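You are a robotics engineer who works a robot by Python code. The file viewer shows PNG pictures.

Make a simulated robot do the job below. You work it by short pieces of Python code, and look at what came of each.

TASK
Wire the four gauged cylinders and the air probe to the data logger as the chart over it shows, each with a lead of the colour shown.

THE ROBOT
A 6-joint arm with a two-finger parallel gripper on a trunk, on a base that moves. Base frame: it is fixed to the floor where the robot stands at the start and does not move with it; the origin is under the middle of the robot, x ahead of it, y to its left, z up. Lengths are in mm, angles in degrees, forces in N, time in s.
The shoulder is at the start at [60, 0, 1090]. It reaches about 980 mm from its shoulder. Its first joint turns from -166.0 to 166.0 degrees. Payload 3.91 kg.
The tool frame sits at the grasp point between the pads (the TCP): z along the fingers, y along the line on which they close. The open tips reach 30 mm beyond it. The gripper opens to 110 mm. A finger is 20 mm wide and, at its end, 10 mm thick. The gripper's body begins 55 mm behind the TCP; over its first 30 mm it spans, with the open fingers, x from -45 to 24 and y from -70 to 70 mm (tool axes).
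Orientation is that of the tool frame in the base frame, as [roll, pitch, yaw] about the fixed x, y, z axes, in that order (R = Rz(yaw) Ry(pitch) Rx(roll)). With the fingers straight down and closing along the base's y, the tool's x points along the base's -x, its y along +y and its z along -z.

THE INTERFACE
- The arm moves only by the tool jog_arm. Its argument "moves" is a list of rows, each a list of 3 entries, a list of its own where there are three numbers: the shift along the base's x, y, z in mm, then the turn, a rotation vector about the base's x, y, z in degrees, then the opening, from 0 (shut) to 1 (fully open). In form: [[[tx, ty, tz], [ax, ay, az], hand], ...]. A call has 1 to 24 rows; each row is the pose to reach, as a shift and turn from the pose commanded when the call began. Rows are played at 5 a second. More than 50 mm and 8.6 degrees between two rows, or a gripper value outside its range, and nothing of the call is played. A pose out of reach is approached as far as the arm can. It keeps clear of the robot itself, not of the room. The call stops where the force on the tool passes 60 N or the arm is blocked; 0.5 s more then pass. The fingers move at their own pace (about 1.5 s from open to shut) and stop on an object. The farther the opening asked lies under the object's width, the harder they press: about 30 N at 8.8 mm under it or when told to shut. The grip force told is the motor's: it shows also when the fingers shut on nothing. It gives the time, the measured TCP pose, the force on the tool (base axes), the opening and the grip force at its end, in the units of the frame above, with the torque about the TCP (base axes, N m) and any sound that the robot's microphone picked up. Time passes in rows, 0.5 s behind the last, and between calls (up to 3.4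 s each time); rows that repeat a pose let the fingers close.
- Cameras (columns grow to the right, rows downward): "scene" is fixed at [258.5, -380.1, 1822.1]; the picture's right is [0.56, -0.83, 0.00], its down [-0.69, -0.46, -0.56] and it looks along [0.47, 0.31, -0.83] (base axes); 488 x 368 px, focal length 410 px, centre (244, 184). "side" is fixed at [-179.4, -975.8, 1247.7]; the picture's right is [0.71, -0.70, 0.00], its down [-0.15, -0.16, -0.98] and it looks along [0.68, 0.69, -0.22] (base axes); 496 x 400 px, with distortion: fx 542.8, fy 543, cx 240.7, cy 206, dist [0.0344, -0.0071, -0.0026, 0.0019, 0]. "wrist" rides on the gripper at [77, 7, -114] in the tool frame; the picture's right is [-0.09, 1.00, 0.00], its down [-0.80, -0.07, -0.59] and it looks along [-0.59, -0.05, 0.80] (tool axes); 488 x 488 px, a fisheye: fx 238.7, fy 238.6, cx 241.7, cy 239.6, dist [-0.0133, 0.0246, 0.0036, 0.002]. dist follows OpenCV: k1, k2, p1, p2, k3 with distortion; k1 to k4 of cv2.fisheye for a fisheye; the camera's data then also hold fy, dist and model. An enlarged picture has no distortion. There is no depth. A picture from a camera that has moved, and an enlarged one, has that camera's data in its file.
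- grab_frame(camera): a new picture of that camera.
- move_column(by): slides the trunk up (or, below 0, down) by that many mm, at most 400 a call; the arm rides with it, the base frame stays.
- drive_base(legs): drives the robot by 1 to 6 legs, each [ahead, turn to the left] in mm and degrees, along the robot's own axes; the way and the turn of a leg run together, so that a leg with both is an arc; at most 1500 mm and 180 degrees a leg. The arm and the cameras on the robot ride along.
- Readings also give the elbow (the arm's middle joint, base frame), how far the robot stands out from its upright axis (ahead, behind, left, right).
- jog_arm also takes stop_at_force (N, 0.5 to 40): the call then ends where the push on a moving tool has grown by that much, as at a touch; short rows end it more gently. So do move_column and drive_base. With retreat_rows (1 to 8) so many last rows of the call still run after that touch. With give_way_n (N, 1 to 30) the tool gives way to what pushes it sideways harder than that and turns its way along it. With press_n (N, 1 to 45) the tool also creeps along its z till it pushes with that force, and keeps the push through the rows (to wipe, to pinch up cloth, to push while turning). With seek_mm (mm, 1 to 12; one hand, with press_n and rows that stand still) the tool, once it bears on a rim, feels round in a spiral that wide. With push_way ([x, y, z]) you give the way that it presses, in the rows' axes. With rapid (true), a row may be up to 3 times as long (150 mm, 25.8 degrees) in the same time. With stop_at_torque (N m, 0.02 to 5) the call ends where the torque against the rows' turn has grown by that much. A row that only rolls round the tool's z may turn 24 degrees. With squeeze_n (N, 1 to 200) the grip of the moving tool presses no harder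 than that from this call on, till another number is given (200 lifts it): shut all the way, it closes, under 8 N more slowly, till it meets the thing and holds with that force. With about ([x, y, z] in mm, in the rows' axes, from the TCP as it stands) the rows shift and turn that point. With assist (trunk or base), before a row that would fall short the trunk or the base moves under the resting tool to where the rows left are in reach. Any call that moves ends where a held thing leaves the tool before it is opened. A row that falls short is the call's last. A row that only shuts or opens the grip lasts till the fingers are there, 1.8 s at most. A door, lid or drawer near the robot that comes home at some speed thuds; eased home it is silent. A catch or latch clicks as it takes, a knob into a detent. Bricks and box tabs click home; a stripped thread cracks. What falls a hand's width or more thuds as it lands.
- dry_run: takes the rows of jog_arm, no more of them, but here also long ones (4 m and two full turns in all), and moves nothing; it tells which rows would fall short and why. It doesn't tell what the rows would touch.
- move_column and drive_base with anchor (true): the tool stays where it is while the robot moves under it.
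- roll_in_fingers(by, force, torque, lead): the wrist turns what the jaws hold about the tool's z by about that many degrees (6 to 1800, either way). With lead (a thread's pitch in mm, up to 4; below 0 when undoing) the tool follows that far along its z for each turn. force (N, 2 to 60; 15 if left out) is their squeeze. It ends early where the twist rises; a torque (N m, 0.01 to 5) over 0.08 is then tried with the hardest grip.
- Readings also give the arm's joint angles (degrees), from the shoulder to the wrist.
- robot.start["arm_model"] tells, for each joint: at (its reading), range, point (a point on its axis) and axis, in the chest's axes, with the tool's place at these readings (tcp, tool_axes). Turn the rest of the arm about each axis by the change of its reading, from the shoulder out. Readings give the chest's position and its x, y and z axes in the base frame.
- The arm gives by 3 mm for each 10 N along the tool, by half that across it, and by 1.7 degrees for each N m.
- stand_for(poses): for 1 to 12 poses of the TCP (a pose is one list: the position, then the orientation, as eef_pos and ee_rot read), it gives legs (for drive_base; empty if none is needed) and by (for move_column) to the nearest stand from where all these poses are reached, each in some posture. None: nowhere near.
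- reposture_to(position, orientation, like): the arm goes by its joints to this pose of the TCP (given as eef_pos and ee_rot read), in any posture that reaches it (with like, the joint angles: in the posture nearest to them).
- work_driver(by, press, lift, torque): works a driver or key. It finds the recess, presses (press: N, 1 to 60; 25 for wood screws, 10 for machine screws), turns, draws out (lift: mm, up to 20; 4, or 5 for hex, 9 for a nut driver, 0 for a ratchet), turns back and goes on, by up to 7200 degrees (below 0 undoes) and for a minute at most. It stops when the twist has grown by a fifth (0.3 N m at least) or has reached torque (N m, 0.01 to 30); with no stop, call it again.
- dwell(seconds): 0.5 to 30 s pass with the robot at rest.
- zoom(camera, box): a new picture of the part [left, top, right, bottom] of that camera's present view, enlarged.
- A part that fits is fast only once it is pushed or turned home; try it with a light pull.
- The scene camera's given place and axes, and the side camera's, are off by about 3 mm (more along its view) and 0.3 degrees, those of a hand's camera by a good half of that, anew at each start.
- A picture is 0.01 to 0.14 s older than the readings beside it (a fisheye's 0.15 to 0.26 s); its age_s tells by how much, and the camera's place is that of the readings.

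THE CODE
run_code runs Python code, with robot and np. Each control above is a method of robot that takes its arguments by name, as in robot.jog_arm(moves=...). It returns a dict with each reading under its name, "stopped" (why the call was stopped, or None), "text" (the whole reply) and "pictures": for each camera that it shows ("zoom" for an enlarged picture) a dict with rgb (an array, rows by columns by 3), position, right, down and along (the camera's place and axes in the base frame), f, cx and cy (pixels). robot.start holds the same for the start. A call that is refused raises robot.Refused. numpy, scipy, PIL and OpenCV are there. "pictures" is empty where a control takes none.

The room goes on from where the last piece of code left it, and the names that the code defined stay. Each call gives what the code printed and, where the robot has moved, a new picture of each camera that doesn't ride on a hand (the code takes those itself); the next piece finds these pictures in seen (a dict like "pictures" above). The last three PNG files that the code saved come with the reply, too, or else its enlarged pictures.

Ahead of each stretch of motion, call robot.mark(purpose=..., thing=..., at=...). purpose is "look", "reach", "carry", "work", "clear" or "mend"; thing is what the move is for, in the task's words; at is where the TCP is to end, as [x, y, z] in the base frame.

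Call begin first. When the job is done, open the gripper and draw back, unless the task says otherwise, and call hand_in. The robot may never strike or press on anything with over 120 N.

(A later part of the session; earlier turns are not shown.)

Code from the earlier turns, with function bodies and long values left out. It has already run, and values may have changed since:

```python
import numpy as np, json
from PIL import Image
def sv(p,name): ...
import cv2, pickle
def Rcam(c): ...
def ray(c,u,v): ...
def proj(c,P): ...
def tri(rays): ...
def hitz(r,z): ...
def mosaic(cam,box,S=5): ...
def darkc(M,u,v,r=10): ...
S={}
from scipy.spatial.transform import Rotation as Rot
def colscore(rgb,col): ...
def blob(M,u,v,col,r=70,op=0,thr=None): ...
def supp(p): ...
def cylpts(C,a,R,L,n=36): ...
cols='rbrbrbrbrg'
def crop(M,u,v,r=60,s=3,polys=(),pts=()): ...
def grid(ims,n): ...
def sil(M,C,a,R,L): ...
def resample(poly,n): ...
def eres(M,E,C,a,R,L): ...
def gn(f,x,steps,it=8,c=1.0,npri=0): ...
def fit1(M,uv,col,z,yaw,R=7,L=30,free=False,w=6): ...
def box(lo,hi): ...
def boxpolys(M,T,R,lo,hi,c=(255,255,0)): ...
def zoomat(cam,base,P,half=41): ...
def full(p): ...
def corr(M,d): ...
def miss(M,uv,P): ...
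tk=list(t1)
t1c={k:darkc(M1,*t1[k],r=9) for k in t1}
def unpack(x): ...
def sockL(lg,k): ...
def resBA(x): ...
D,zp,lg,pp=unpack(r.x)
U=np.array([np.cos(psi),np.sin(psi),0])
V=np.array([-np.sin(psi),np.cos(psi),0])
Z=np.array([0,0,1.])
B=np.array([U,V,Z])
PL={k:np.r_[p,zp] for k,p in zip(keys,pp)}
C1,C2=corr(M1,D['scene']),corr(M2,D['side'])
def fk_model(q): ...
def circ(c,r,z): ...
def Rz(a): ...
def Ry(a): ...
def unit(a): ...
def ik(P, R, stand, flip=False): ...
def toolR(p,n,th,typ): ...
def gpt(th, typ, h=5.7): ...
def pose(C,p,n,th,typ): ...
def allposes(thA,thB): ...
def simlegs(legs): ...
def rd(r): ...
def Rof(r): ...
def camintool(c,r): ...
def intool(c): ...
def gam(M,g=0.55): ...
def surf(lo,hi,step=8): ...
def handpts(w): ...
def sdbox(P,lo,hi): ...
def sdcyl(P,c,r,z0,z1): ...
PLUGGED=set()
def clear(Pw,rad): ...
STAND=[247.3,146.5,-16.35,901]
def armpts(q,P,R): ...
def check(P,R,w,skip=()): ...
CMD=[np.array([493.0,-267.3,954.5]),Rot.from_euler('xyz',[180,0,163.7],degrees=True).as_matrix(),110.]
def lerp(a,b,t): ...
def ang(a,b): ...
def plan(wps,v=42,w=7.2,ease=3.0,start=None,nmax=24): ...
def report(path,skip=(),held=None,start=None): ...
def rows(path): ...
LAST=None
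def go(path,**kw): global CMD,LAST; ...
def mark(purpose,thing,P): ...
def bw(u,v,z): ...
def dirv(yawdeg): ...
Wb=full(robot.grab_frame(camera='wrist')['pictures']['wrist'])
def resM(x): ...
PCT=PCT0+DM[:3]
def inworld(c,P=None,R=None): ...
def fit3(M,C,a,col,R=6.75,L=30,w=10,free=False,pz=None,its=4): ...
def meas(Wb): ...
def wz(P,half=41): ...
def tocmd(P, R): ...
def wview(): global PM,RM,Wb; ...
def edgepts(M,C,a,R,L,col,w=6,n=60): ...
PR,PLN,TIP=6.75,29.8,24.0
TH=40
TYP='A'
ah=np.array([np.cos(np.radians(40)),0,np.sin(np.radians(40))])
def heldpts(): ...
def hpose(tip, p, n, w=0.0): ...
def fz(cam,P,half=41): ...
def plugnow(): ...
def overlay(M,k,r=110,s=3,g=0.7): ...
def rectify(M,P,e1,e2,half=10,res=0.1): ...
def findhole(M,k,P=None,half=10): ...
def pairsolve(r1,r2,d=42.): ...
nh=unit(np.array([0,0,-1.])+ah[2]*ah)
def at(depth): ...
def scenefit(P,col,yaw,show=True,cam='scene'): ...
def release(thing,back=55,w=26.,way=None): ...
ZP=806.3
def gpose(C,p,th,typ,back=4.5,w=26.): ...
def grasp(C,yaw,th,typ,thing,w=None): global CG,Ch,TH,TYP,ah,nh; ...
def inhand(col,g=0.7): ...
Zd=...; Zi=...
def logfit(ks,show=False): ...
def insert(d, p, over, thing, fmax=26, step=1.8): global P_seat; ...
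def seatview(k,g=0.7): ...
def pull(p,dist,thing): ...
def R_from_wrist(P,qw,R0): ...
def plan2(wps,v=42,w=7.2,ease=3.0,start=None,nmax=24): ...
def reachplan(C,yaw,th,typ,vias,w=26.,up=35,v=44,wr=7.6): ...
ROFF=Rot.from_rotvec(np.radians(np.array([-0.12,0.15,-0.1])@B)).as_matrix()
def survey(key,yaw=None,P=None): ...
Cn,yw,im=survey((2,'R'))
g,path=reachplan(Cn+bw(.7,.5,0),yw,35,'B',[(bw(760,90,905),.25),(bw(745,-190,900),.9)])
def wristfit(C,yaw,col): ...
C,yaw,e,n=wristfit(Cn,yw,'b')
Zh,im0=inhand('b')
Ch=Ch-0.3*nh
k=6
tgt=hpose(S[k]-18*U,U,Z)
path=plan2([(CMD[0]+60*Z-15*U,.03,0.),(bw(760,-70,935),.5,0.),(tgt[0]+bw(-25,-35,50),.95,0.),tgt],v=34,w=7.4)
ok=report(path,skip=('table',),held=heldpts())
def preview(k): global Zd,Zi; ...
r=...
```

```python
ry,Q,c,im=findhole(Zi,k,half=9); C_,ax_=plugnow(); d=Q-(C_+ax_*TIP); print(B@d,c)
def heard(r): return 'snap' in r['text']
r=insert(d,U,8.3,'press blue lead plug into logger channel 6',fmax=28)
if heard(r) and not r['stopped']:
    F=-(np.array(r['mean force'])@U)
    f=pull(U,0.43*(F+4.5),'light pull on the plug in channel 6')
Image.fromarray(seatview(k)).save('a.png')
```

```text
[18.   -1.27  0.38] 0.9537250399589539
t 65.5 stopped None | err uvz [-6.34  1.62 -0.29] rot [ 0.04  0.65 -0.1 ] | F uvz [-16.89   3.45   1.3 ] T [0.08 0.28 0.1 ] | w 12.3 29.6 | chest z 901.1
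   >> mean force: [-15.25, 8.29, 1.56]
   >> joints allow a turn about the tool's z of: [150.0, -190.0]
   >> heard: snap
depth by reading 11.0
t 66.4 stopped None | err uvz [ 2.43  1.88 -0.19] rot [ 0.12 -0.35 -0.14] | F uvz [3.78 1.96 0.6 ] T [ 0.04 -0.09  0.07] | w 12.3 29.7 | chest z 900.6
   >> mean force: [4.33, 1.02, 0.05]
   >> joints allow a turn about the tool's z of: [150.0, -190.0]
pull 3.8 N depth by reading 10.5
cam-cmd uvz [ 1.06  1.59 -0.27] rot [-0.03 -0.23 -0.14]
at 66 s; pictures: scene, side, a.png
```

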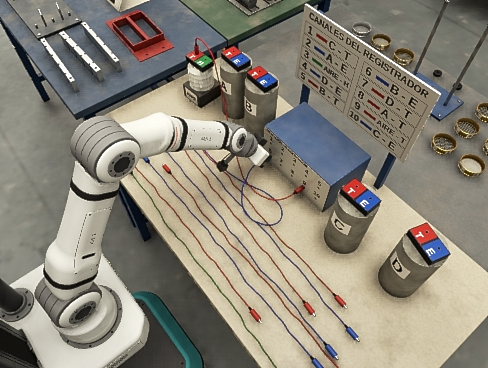

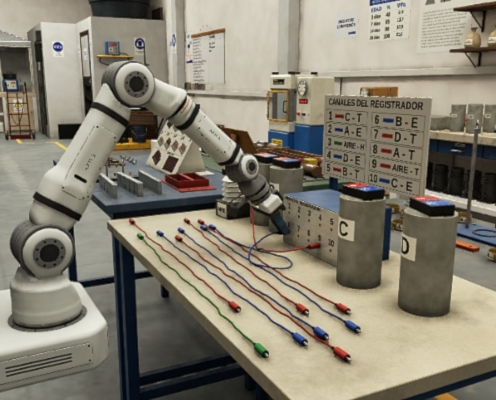

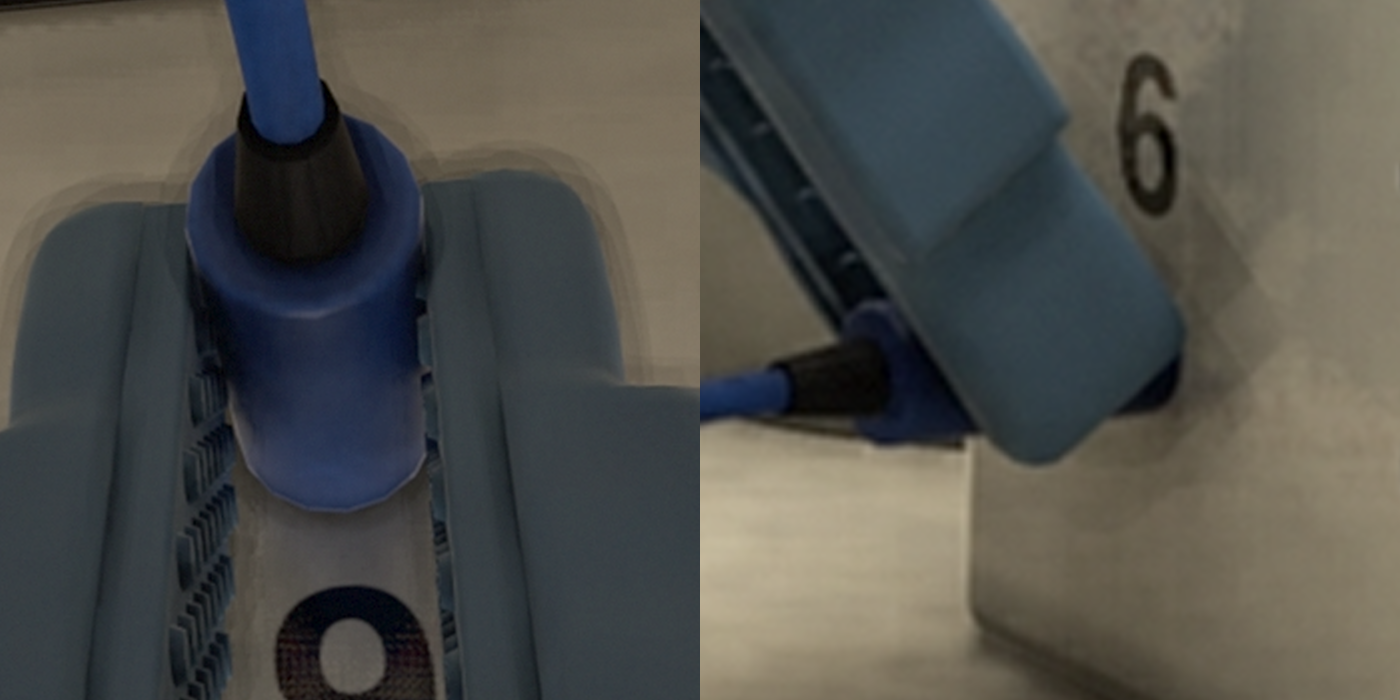

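```python
PLUGGED.add(6); r=release('plug in logger channel 6')
wview(); sv(Wb,'b.png')
Cn,yw,im=survey((2,'L')); Cs,ys,im2=scenefit(Cn,'b',yw,cam='side'); Image.fromarray(np.hstack([im,im2])).save('a.png')
```

```text
t 68.5 stopped None | err uvz [-0.81 -0.58  1.14] rot [ 0.13 -0.25 -0.04] | F uvz [-0.82  0.89 -0.6 ] T [ 0.03  0.01 -0.02] | w 26.3 0.1 | chest z 900.6
   >> joints allow a turn about the tool's z of: [150.0, -190.0]
cam-cmd uvz [-0.92 -0.61  0.37] rot [ 0.1  -0.24  0.02]
Traceback (most recent call last):
  File "code45", line 4, in <module>
    Cn,yw,im=survey((2,'L')); Cs,ys,im2=scenefit(Cn,'b',yw,cam='side'); Image.fromarray(np.hstack([im,im2])).save('a.png')
             ~~~~~~^^^^^^^^^
  File "code41", line 44, in survey
    C,y,im=scenefit(P,cols[key[0]-1],yaw); print(' moved',B@(C-PL[key])); PL[key]=C; return C,y,im
           ~~~~~~~~^^^^^^^^^^^^^^^^^^^^^^
  File "code32", line 8, in scenefit
    x,E,e=fit1(M,h.mean(0),col,806.3,np.radians(yaw),R=PR,L=PLN,w=7)
                 ^^^^^^
AttributeError: 'NoneType' object has no attribute 'mean'
at 69 s; pictures: scene, side, b.png
```

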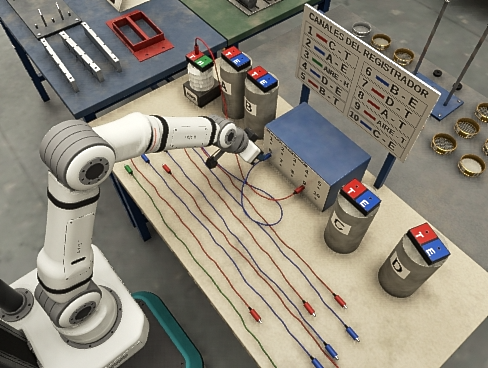

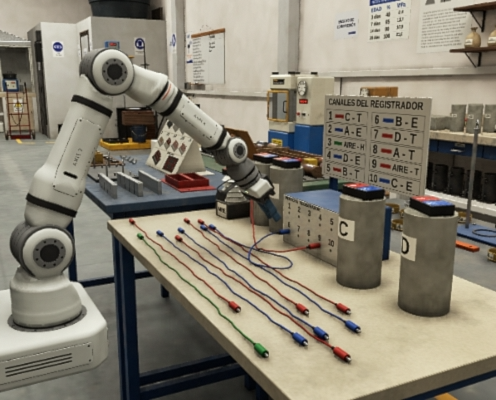

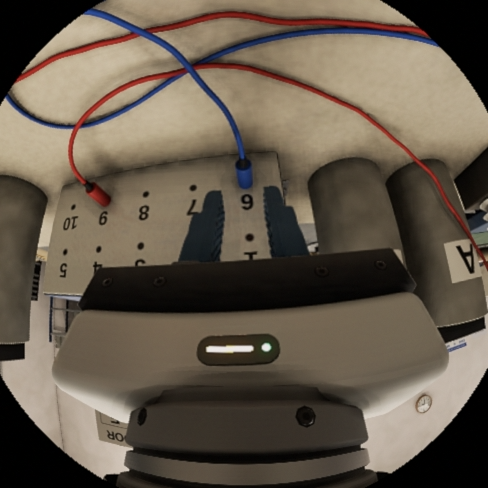

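```python
Cs,ys,im2=scenefit(PL[(2,'L')],'b',70.5,cam='side'); print(B@(Cs-PL[(2,'L')]))
Image.fromarray(im2).save('b.png')
if np.linalg.norm((Cs-PL[(2,'L')])[:2])<8:
    Cn=np.r_[PL[(2,'L')][:2],ZP]+bw(1,2.5,0); yw=70.5
    g,path=reachplan(Cn,yw,40,'A',[(bw(805,330,900),.3),(bw(800,480,890),.92)],v=34)
    ok=report(path); print(ok)
    if ok:
        mark('reach','blue lead from channel 6, its left plug',g[0]); r=go(path)
        C,yaw,e,n=wristfit(Cn,yw,'b')
```

```text
side plug [780.47 519.28 806.3 ] yaw 69.4 e 0.51 50
[-26.37  10.07   0.38]
at 69 s; pictures: b.png
```

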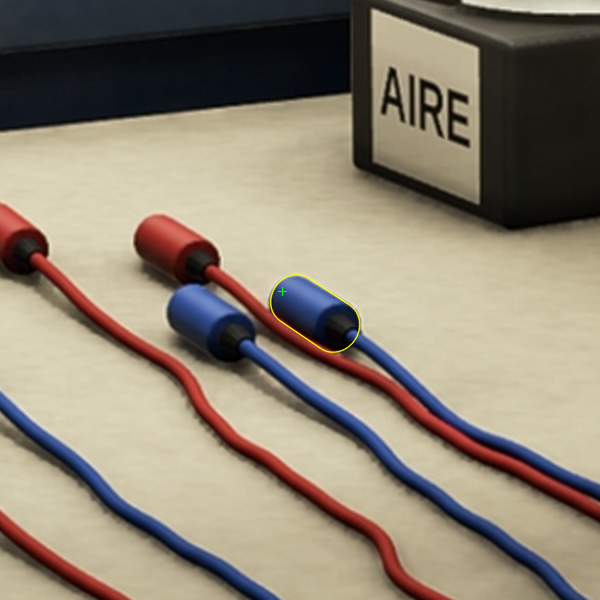

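```python
Cn=Cs+bw(1,0,0); yw=70.
g,path=reachplan(Cn,yw,40,'A',[(bw(800,330,900),.3),(bw(780,485,890),.92)],v=34,w=24.)
ok=report(path); print(ok)
if ok:
    mark('reach','blue lead from channel 6, its left plug',g[0]); r=go(path)
    C,yaw,e,n=wristfit(Cn,yw,'b')
def topview(M,c,half=60,res=0.15,z=801.5):
    P=np.r_[c[:2],z]; im,t=rectify(M,P,-V,-U,half,res); im=np.ascontiguousarray(im); b=B@P
    for val in np.arange(np.ceil((b[1]-half)/10)*10,b[1]+half,10):
        x=int((b[1]-val+half)/res); cv2.line(im,(x,0),(x,8),(255,255,0),1); cv2.putText(im,'%d'%val,(x-12,20),0,0.38,(255,255,0),1)
    for val in np.arange(np.ceil((b[0]-half)/10)*10,b[0]+half,10):
        y=int((b[0]-val+half)/res); cv2.line(im,(0,y),(8,y),(255,255,0),1); cv2.putText(im,'%d'%val,(10,y+4),0,0.38,(255,255,0),1)
    return im
Image.fromarray(topview(wz(C,half=80),C,50,0.125)).save('b.png')
```

```text
rows 18 step 17 mm 7.5 deg dq max [1. 2. 0. 1. 4. 2. 4.] 
 qmin [-14.  18.   0.  99. -13.  18.  18.] qmax [ -6.  31.   0. 109.  53.  51.  72.] 
 clearance {'table': (34.8, 18), 'plug6': (35.1, 1)}
True
t 72.5 stopped None | err uvz [-1.16  1.08 -0.71] rot [-0.13 -0.    0.07] | F uvz [-0.04 -0.54 -0.5 ] T [-0.    0.01  0.06] | w 24.5 0.0 | chest z 900.6
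   >> joints allow a turn about the tool's z of: [100.0, -240.0]
cam-cmd uvz [ 0.07  0.41 -0.03] rot [-0.07  0.07  0.09]
wrist plug [781.2  521.58 806.3 ] diff [-0.27  2.3   0.  ] yaw 69.8 e 0.68 n 53
at 73 s; pictures: scene, side, a.png, b.png
```

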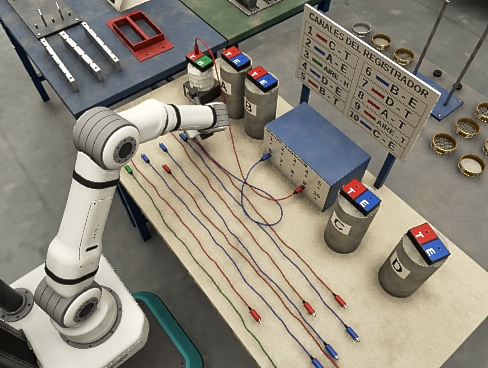

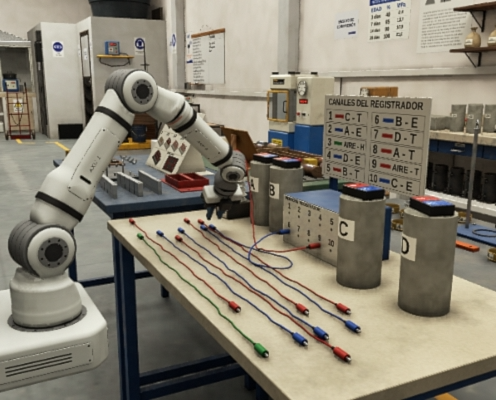

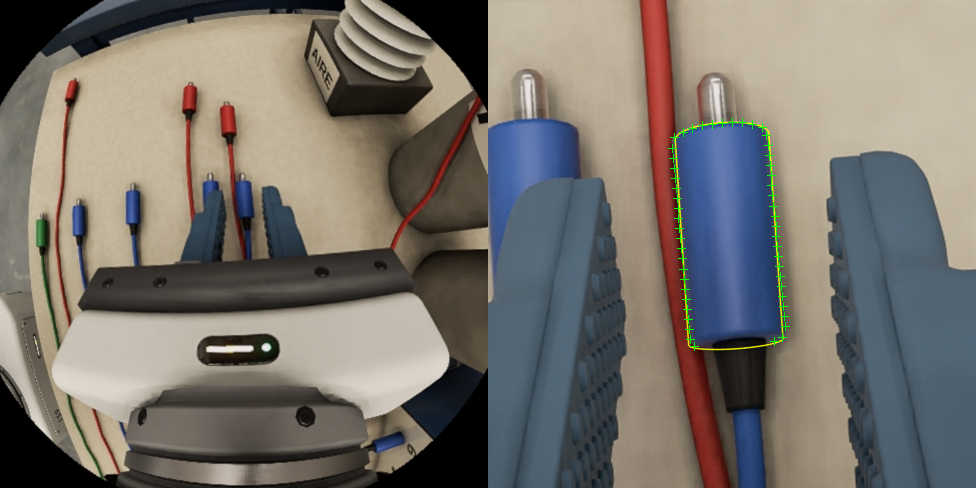

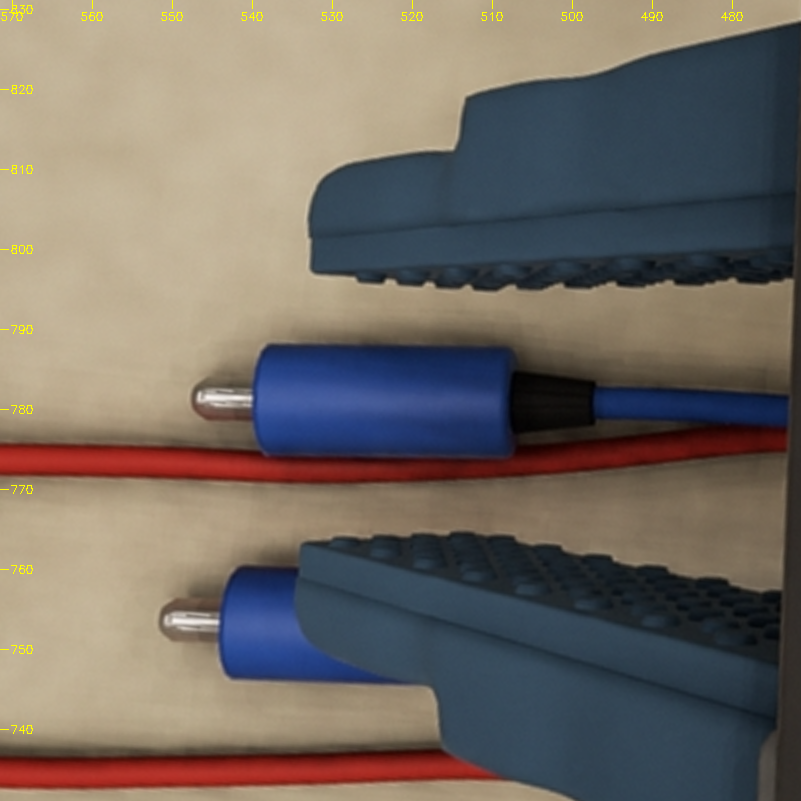

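```python
p=dirv(71.5); Cb0=B@C
g0=gpose(bw(783.5,Cb0[1],ZP),p,40,'A',w=22.); g1=gpose(bw(799,Cb0[1]-1,ZP),p,40,'A',w=22.)
P0,P1,R=g0[0],g1[0],g0[1]
path=plan([(P0+24*Z,R,22.),(P0+12*Z,R,22.)],v=10,ease=2)+[(P0+7.5*Z,R,22.),(P0+5.9*Z+0.5*U,R,22.)]+[(P0+(P1-P0)*t+5.7*Z,R,22.) for t in(.2,.45,.7,.92)]+[(P1+4.5*Z,R,22.),(P1+2*Z,R,22.),(P1,R,22.)]
report(path,skip=('table',))
mark('reach','blue lead from channel 6, its left plug',P1); r=go(path)
C2,yaw2,e,n=wristfit(bw(795,Cb0[1],ZP),72,'b')
Image.fromarray(topview(wz(C2,half=80),C2,50,0.125)).save('b.png')
```

```text
rows 13 step 10 mm 0.9 deg dq max [0. 1. 0. 1. 1. 1. 1.] 
 qmin [-15.  31.   0.  95.  53.  49.  69.] qmax [-14.  36.   0.  99.  54.  51.  72.] 
 clearance {'B': (69.1, 11)}
t 75.6 stopped None | err uvz [-0.2  -0.38  1.49] rot [-0.12 -0.   -0.03] | F uvz [ 0.41 -0.29  0.5 ] T [0.01 0.04 0.04] | w 22.5 0.0 | chest z 900.6
   >> joints allow a turn about the tool's z of: [100.0, -240.0]
cam-cmd uvz [-1.31 -0.11  0.48] rot [-0.07  0.18  0.03]
wrist plug [796.08 520.98 806.3 ] diff [ 1.08 -0.6   0.  ] yaw 65.9 e 0.51 n 47
at 76 s; pictures: scene, side, a.png, b.png
```

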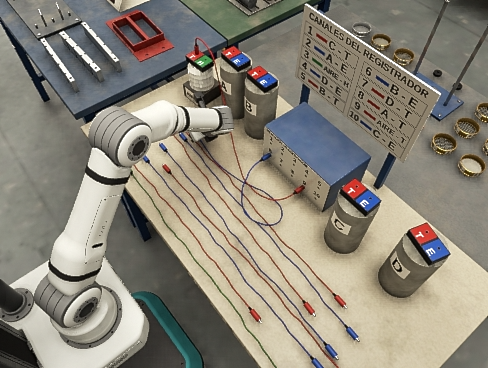

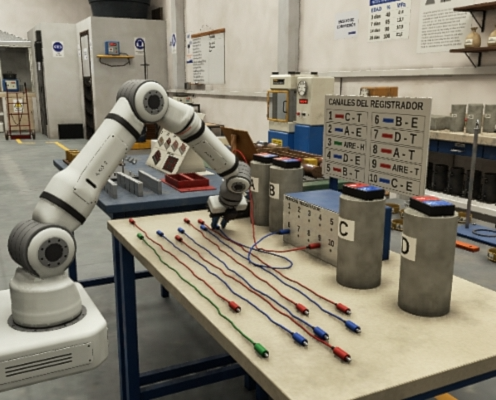

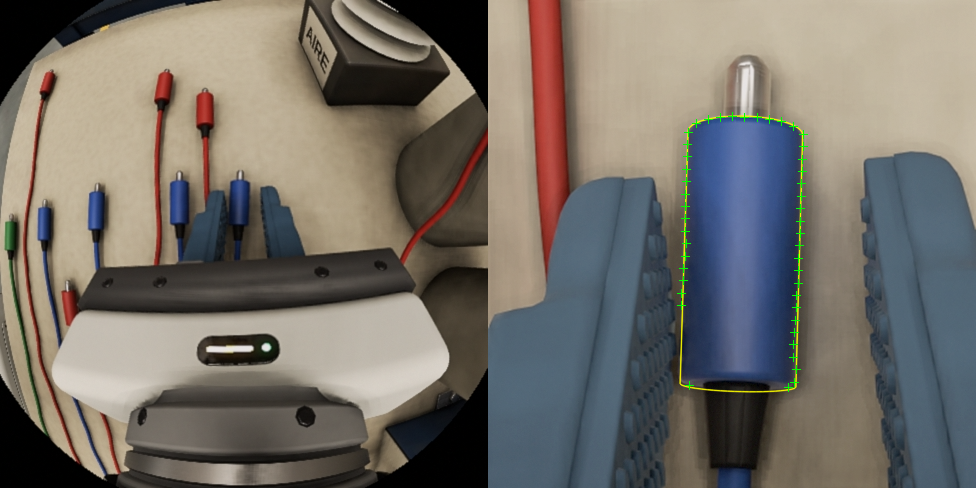

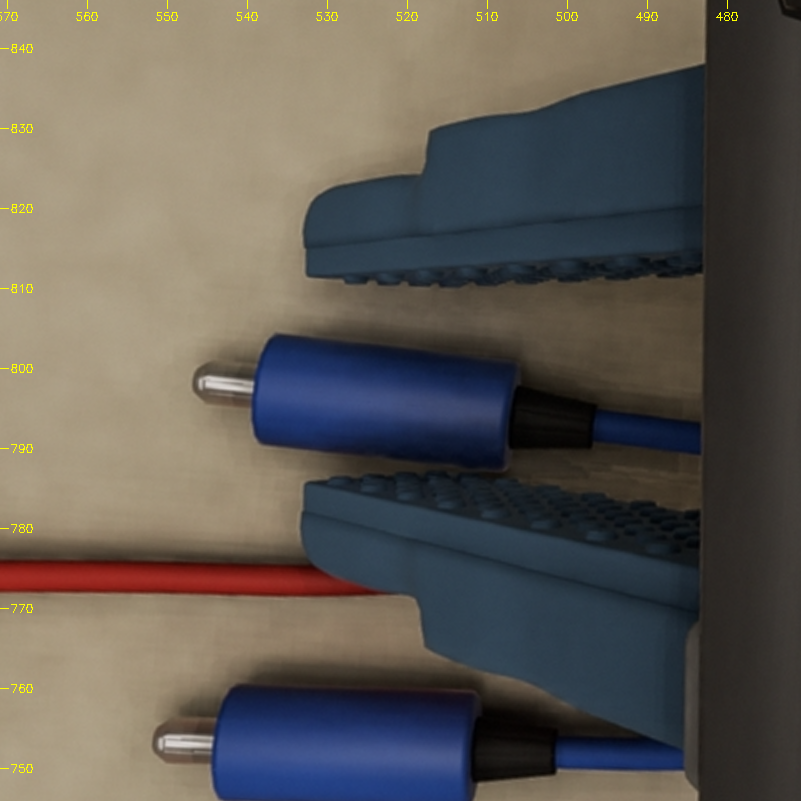

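```python
PCT=PCT-2.0*unit(np.array([0,0,28.])-PCT)
def closeon(C,th,typ):
    global TH,TYP,ah,Ch,nh
    r=go([(CMD[0],CMD[1],0.)]); TH,TYP=th,typ; R=ROFF@CMD[1]
    s,c=np.sin(np.radians(th)),np.cos(np.radians(th)); sg=1 if typ=='A' else -1
    ah=np.array([sg*c,0,s]); nh=np.array([sg*s,0,-c]); Ch=R.T@(C-CMD[0])-0.3*nh; Ch[1]=0; wview(); return r
r=closeon(C2,40,'A'); print(Ch)
Zh,im0=inhand('b'); Image.fromarray(im0).save('c.png')
for kk in('A-T','A-E','B-T','B-E'): S[kk]=S[kk]+bw(0.5,1.5,0)
k='B-E'
tgt=hpose(S[k]+14*Z,-Z,-U)
path=plan2([(CMD[0]+70*Z-10*V,.04,0.),(bw(830,420,1040),.65,0.),(tgt[0]+bw(-45,0,40),.97,0.),tgt],v=28,w=7.4)
ok=report(path,skip=('table',),held=heldpts()); print(ok)
if ok and 11.5<r['width']<14:
    mark('carry','blue lead plug to cylinder B, socket E',hpose(S[k]-9*Z,-Z,-U)[0])
    r=go(path); preview(k)
```

```text
t 76.4 stopped None | err uvz [ 0.21 -0.35  1.69] rot [-0.12 -0.   -0.13] | F uvz [-0.1 -1.3 -0.2] T [ 0.03  0.03 -0.01] | w 12.8 30.1 | chest z 900.6
   >> mean force: [0.23, 0.22, -0.07]
   >> joints allow a turn about the tool's z of: [100.0, -240.0]
cam-cmd uvz [0.2  1.68 1.05] rot [-0.14  0.03  0.05]
[-1.01  0.   28.8 ]
rows 21 step 26 mm 7.5 deg dq max [0. 3. 0. 3. 5. 1. 2.] 
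 qmin [-17.  15.   0.  75. -25.  32.  32.] qmax [-14.  36.   0.  96.  54.  50.  70.] 
 clearance {'held/B': (14.1, 21), 'B': (28.8, 21), 'held/AIRE': (94.1, 1), 'held/A': (102.4, 7)}
True
t 81.1 stopped None | err uvz [-0.16  0.92  0.76] rot [-0.06 -0.15  0.07] | F uvz [-0.06  0.51 -0.5 ] T [ 0.05 -0.02  0.01] | w 12.8 30.4 | chest z 900.6
   >> joints allow a turn about the tool's z of: [140.0, -200.0]
cam-cmd uvz [0.39 0.43 0.65] rot [-0.13 -0.05  0.08]
at 81 s; pictures: scene, side, c.png, b.png, a.png
```

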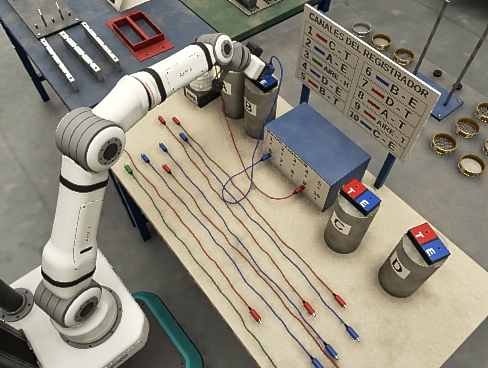

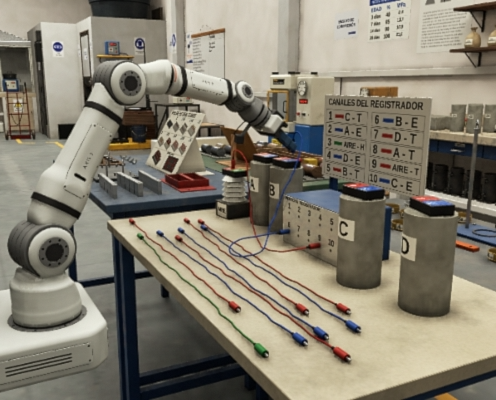

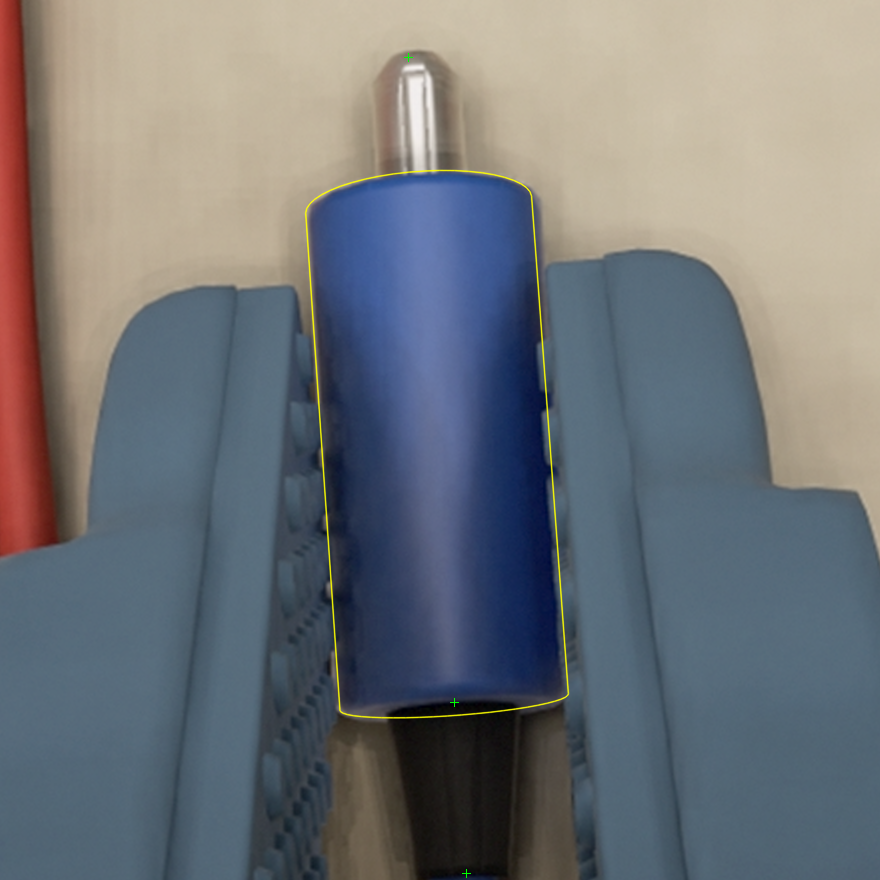

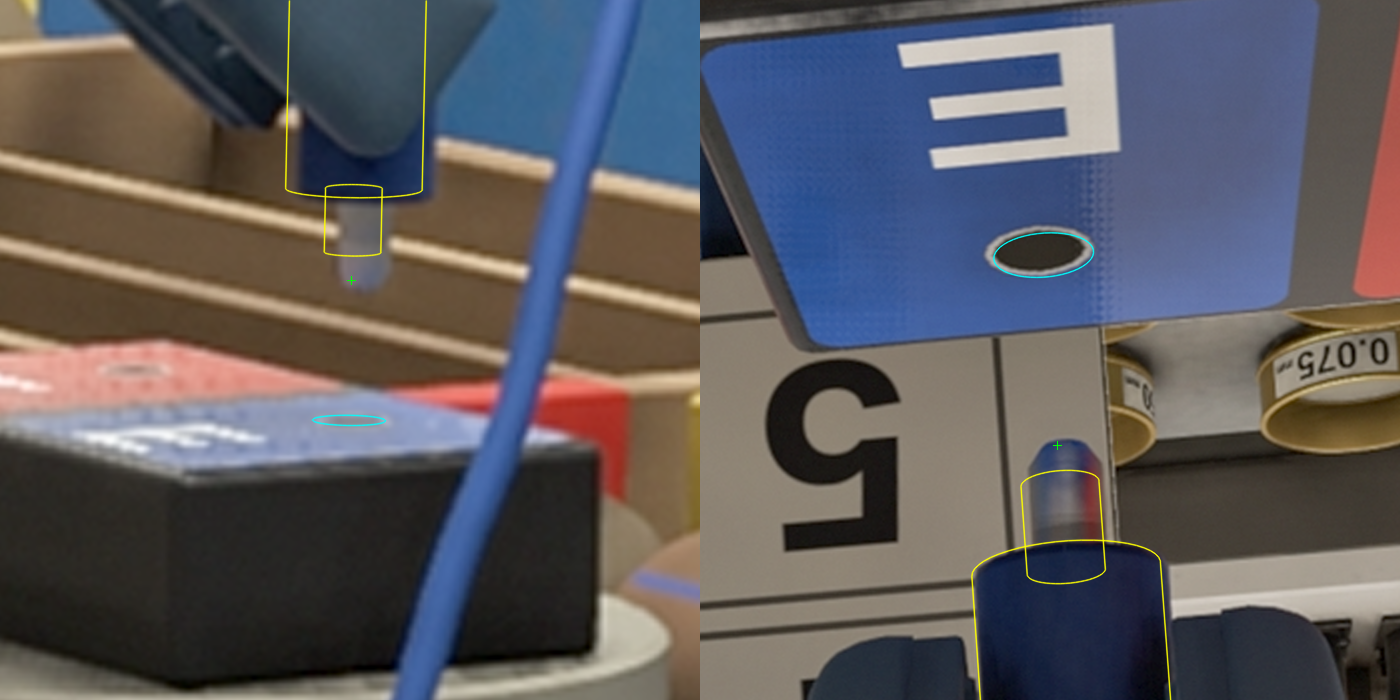

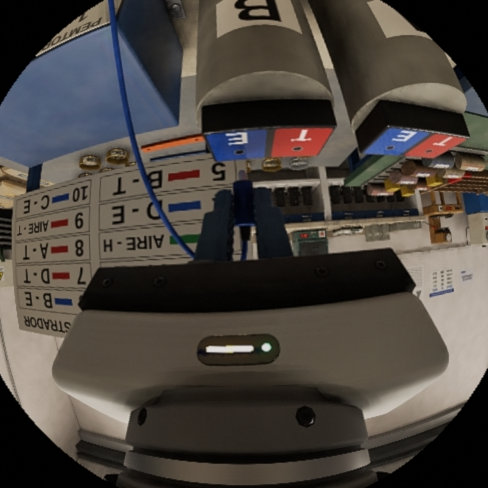

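```python
Ch[1]=0.25
PAIR={}
for a_,b_ in(('AIRE-T','AIRE-H'),('A-T','A-E'),('B-T','B-E'),('C-T','C-E'),('D-T','D-E')): PAIR[a_]=b_; PAIR[b_]=a_
SF={}
for kk in tk:
    zt=960.8 if kk.startswith('AIRE') else 1021.
    SF[kk]=findhole(C1,kk,hitz(ray(C1,*t1c[kk]),zt))[1]
def topfit(k):
    r1=findhole(wz(S[k]),k); C_,a_=plugnow(); tip=C_+a_*TIP
    print('plane hit - tip',B@(r1[1]-tip),round(r1[2],2))
    if PAIR[k] in PLUGGED: return r1[1]-tip
    r2=findhole(wz(S[PAIR[k]]),PAIR[k])
    h1,h2=pairsolve(r1[0],r2[0]); print('pair - tip',B@(h1-tip),round(r2[2],2),'hole vs fixed',B@(h1-SF[k]))
    return h1-tip
d=topfit(k)
def sideband(k):
    # strip of the side view across plug and hole, in mm
    C_,a_=plugnow(); o,dd=ray(Zd,*proj(Zd,SF[k])[0]); e=unit(np.cross(dd,Z))
    im,t=rectify(Zd,SF[k]+14*Z,e,-Z,20,0.05); im=np.ascontiguousarray(gam({'rgb':im},.7)['rgb'])
    for x in range(-20,21): cv2.line(im,(400+x*20,330),(400+x*20,340 if x%5 else 350),(255,255,0),1)
    cv2.line(im,(400,0),(400,800),(0,255,255),1)
    print('side lateral axis',B@e); return im
Image.fromarray(sideband(k)).save('a.png')
```

```text
plane hit - tip [ -0.71  -0.51 -14.  ] 0.94
pair - tip [ -0.58  -0.51 -14.06] 0.96 hole vs fixed [-0.08  1.24 -0.06]
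side lateral axis [ 0.85 -0.53  0.  ]
at 81 s; pictures: a.png
```

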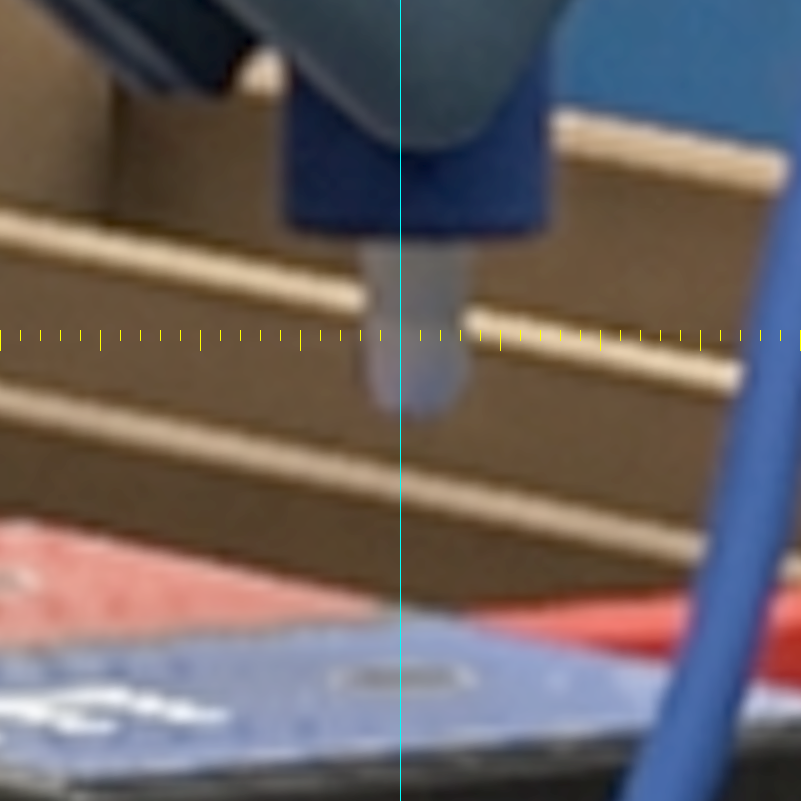

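```python
def home(k,d,thing,over,comp):
    p=U if isinstance(k,int) else -Z
    r=insert(d,p,over,'press '+thing,fmax=30,step=2.0)
    ok=False
    if heard(r) and not r['stopped']:
        F=-(np.array(r['mean force'])@p)
        f=pull(p,comp*(F+4.5),'light pull on '+thing); ok=f>2.3
        if 'heard' in LAST['text']: ok=False
    Image.fromarray(seatview(k)).save('a.png'); print('HOME' if ok else 'CHECK'); return ok
ok=home(k,bw(-1.0,-0.5,-13.4),'blue lead plug in cylinder B, socket E',11.5,0.6)
```

```text
t 84.6 stopped None | err uvz [-0.59  0.64 11.06] rot [ 0.13 -1.65  0.2 ] | F uvz [ 3.44 -0.56 17.8 ] T [-0.02 -0.45  0.01] | w 12.7 29.7 | chest z 902.4
   >> mean force: [2.56, -0.95, 17.32]
   >> joints allow a turn about the tool's z of: [130.0, -210.0]
   >> heard: snap
depth by reading 9.4
t 85.7 stopped None | err uvz [-0.43  1.43 -1.43] rot [0.01 0.25 0.24] | F uvz [-0.84  2.25 -5.9 ] T [0.06 0.09 0.06] | w 12.7 29.6 | chest z 901.2
   >> mean force: [1.75, 1.9, -4.32]
   >> joints allow a turn about the tool's z of: [130.0, -200.0]
pull 4.3 N depth by reading 8.8
cam-cmd uvz [-0.5   0.64 -1.99] rot [-0.09  0.26  0.06]
HOME
at 86 s; pictures: scene, side, a.png
```

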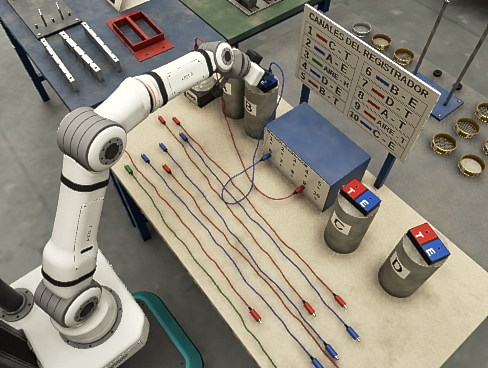

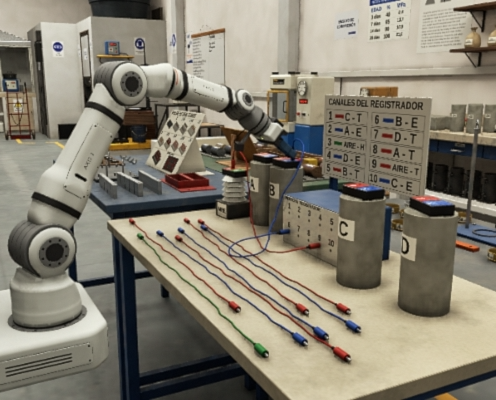

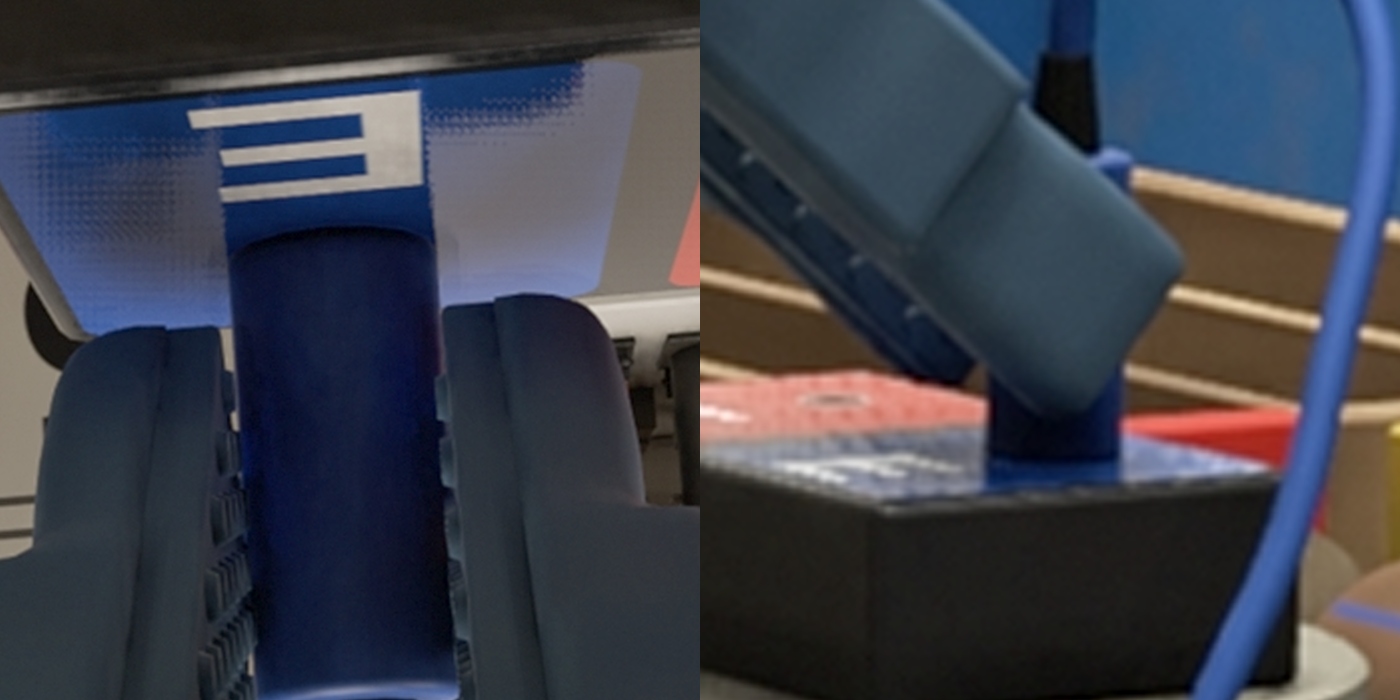

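```python
PLUGGED.add('B-E'); r=release('plug in cylinder B, socket E')
def tablemap(cam='scene',u=(500,960),v=(-360,740),res=0.7,S_=3,box=None):
    M=corr(mosaic(cam,box or ([90,40,440,368] if cam=='scene' else [110,150,440,380]),S_),D[cam])
    uu,vv=np.meshgrid(np.arange(u[1],u[0],-res),np.arange(v[1],v[0],-res),indexing='ij')
    q=proj(M,np.c_[uu.ravel(),vv.ravel(),np.full(uu.size,803.)]@B).reshape(*uu.shape,2).astype(np.float32)
    im=cv2.remap(M['rgb'],q[...,0],q[...,1],cv2.INTER_CUBIC)
    for val in range(-350,750,50):
        x=int((v[1]-val)/res); cv2.line(im,(x,0),(x,8),(255,255,0),1); cv2.putText(im,'%d'%val,(x-14,22),0,0.45,(255,255,0),1)
    for val in range(500,1000,50):
        y=int((u[1]-val)/res); cv2.line(im,(0,y),(8,y),(255,255,0),1); cv2.putText(im,'%d'%val,(10,y+4),0,0.45,(255,255,0),1)
    return im,M
im,MM=tablemap(); Image.fromarray(im).save('a.png')
sv(fz('side',bw(850,300,900),half=85),'b.png')
```

```text
t 88.2 stopped None | err uvz [-1.33  1.66 -0.47] rot [-0.25 -0.05 -0.36] | F uvz [ 0.16  0.47 -0.4 ] T [-0.03  0.03 -0.02] | w 25.5 0.1 | chest z 901.6
   >> joints allow a turn about the tool's z of: [130.0, -210.0]
at 88 s; pictures: scene, side, a.png, b.png
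```

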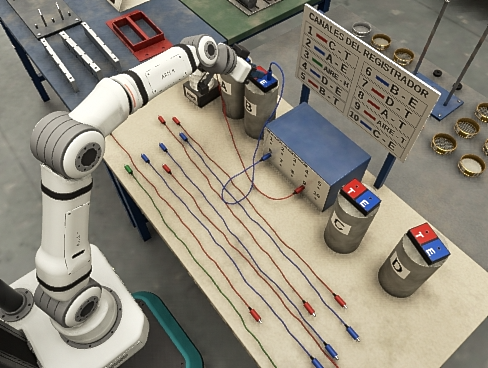

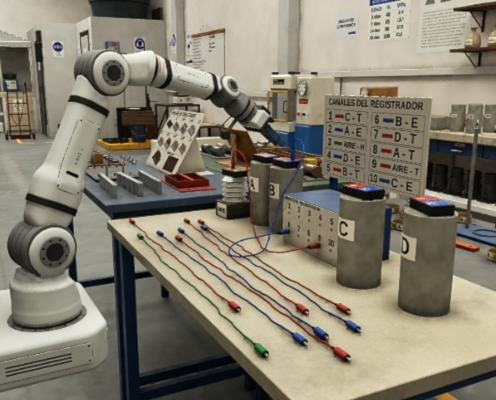

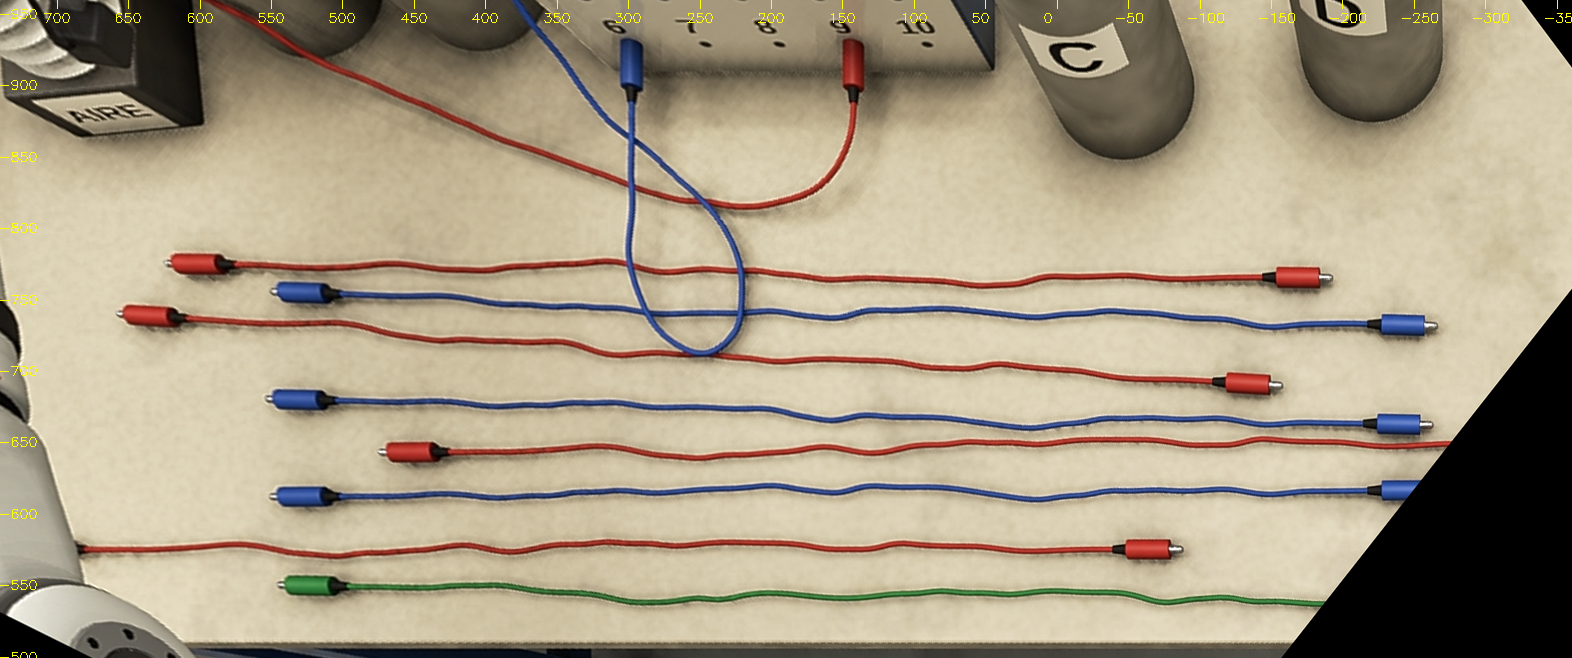

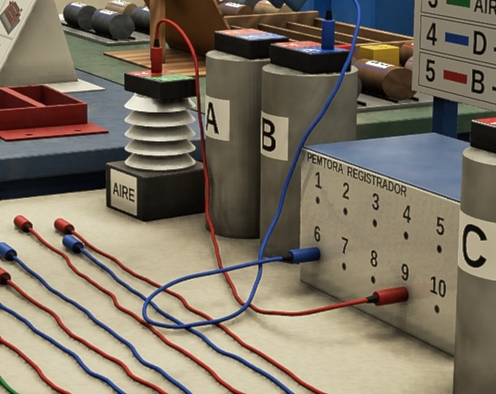

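```python
def off_at(C):
    v=(B@C)[1]; return bw(np.interp(v,[-260,40,600],[2.5,0.8,0.5]),np.interp(v,[-260,40,600],[0.6,1.0,2.3]),0)
Cn,yw,im=survey((3,'L')); Image.fromarray(im).save('b.png')
g,path=reachplan(Cn+off_at(Cn),yw,40,'A',[(bw(830,420,1060),.15),(bw(772,565,920),.92)],v=38)
ok=report(path); print(ok)
if ok:
    mark('reach','red lead for A-T, its left plug',g[0]); r=go(path)
    C,yaw,e,n=wristfit(Cn+off_at(Cn),yw,'r')
```

```text
scene plug [774.13 596.97 806.3 ] yaw 70.7 e 0.18 54
 moved [ 0.92 -0.39  0.38]
rows 19 step 33 mm 7.6 deg dq max [1. 2. 0. 4. 5. 1. 3.] 
 qmin [-22.  14.   0.  83. -27.  32.  35.] qmax [-17.  33.   0.  94.  53.  47.  79.] 
 clearance {'table': (34.8, 19), 'B': (37.8, 2), 'plugB-E': (38.7, 1), 'A': (77.9, 6)}
True
t 92.5 stopped None | err uvz [0.53 0.49 1.49] rot [-0.12  0.3   0.18] | F uvz [ 0.98  0.21 -0.1 ] T [0.01 0.03 0.02] | w 25.5 0.2 | chest z 901.6
   >> joints allow a turn about the tool's z of: [90.0, -250.0]
cam-cmd uvz [0.85 0.56 1.39] rot [-0.09  0.29  0.29]
wrist plug [774.17 597.78 806.3 ] diff [-0.47 -1.48  0.  ] yaw 70.5 e 0.33 n 54
at 92 s; pictures: scene, side, b.png, a.png
```

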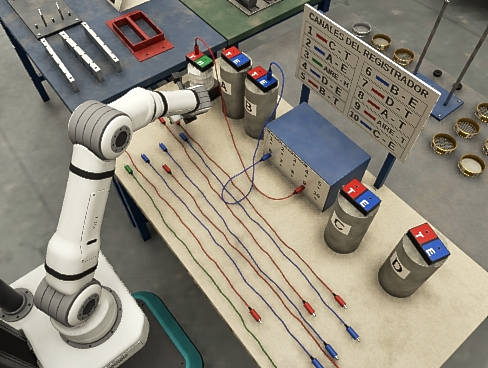

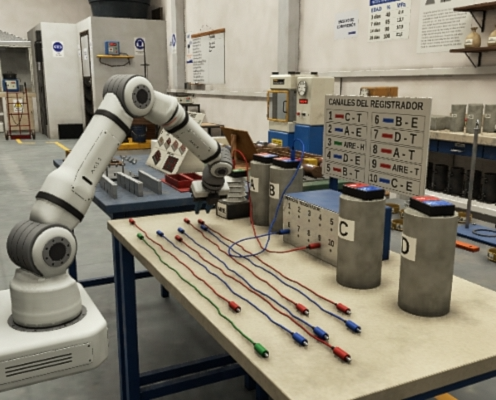

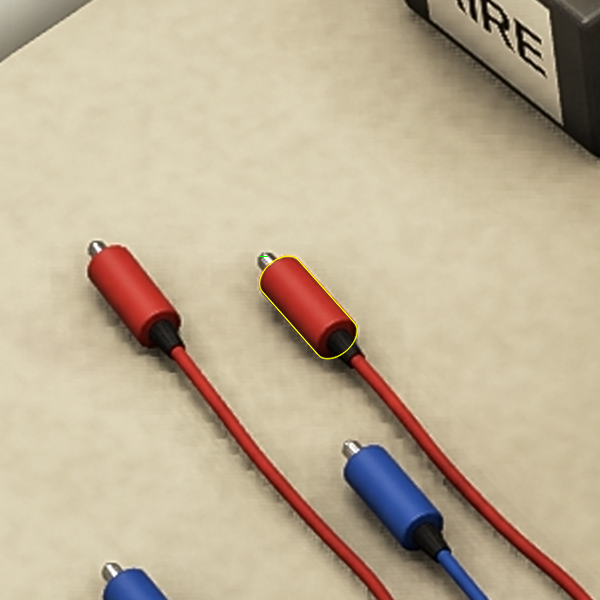

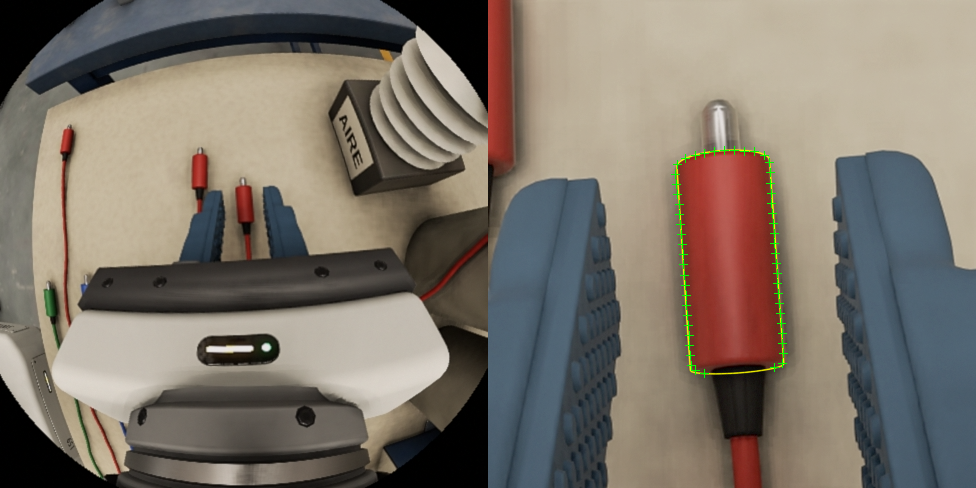

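```python
HG=7.6
def grasp(C,yaw,th,typ,thing,w=None):
    global TH,TYP,ah,Ch,nh,CG
    w=CMD[2] if w is None else w
    p=dirv(yaw); g=gpose(C,p,th,typ,w=w)
    path=plan([(g[0]+14*Z,g[1],w),g],v=13,ease=2)+[g,(g[0],g[1],0.)]
    mark('reach',thing,g[0]); r=go(path)
    TH,TYP=th,typ; R=ROFF@g[1]; ah=R.T@p; nh=R.T@Z; Ch=R.T@(C-g[0]); CG=C
    Fz=r['mean force'][2]
    Ch=Ch-nh*(0.5+0.45*max(0,Fz)); Ch[1]=0.2
    wview(); return r
def topplan(k,vias,v=28):
    tgt=hpose(S[k]+14*Z,-Z,-U)
    path=plan2([(CMD[0]+vias[0][0],vias[0][1],0.)]+[(P,t,0.) for P,t in vias[1:]]+[(tgt[0]+bw(-45,0,40),.97,0.),tgt],v=v,w=7.4)
    return path,report(path,skip=('table',),held=heldpts())
r=grasp(C,yaw,40,'A','red lead for A-T, its left plug')
Zh,im0=inhand('r'); Image.fromarray(im0).save('c.png')
k='A-T'; S[k]=SF[k]+bw(0,1.3,0); S['A-E']=SF['A-E']+bw(0,1.3,0)
path,ok=topplan(k,[(bw(0,-5,70),.04),(bw(820,560,1050),.65)])
if ok and 11.5<r['width']<14:
    mark('carry','red lead plug to cylinder A, socket T',hpose(S[k]-9*Z,-Z,-U)[0])
    r=go(path); preview(k); d=topfit(k); Image.fromarray(np.hstack([sideband(k)[:700],overlay(Zi,k,r=175,s=2)])).save('b.png')
```

```text
t 94.3 stopped None | err uvz [-0.93  1.9   1.59] rot [-0.02  0.15 -0.16] | F uvz [ 0.32 -0.    1.8 ] T [-0.02  0.02 -0.04] | w 12.4 29.6 | chest z 901.6
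   >> mean force: [-0.21, 0.24, 0.9]
   >> joints allow a turn about the tool's z of: [90.0, -240.0]
cam-cmd uvz [-0.69  0.56  0.97] rot [-0.11  0.17  0.06]
rows 21 step 27 mm 7.6 deg dq max [1. 3. 0. 4. 6. 0. 2.] 
 qmin [-30.  23.   0.  58. -34.  44.  46.] qmax [-22.  36.   0.  96.  56.  45.  75.] 
 clearance {'held/A': (14.1, 21), 'A': (28.5, 21), 'AIRE': (70.7, 1), 'held/AIRE': (71.4, 12)}
t 99.0 stopped None | err uvz [0.29 0.32 0.74] rot [-0.31 -0.25  0.06] | F uvz [ 0.35 -0.1  -0.4 ] T [ 0.02 -0.   -0.01] | w 12.4 30.0 | chest z 901.6
   >> joints allow a turn about the tool's z of: [120.0, -220.0]
cam-cmd uvz [-0.42  0.47  0.99] rot [-0.46 -0.1  -0.02]
plane hit - tip [ -1.1   0.5 -14. ] 0.94
pair - tip [ -0.7    0.49 -14.18] 0.97 hole vs fixed [-0.7   1.79 -0.18]
side lateral axis [ 0.87 -0.49  0.  ]
at 99 s; pictures: scene, side, c.png, a.png, b.png
```

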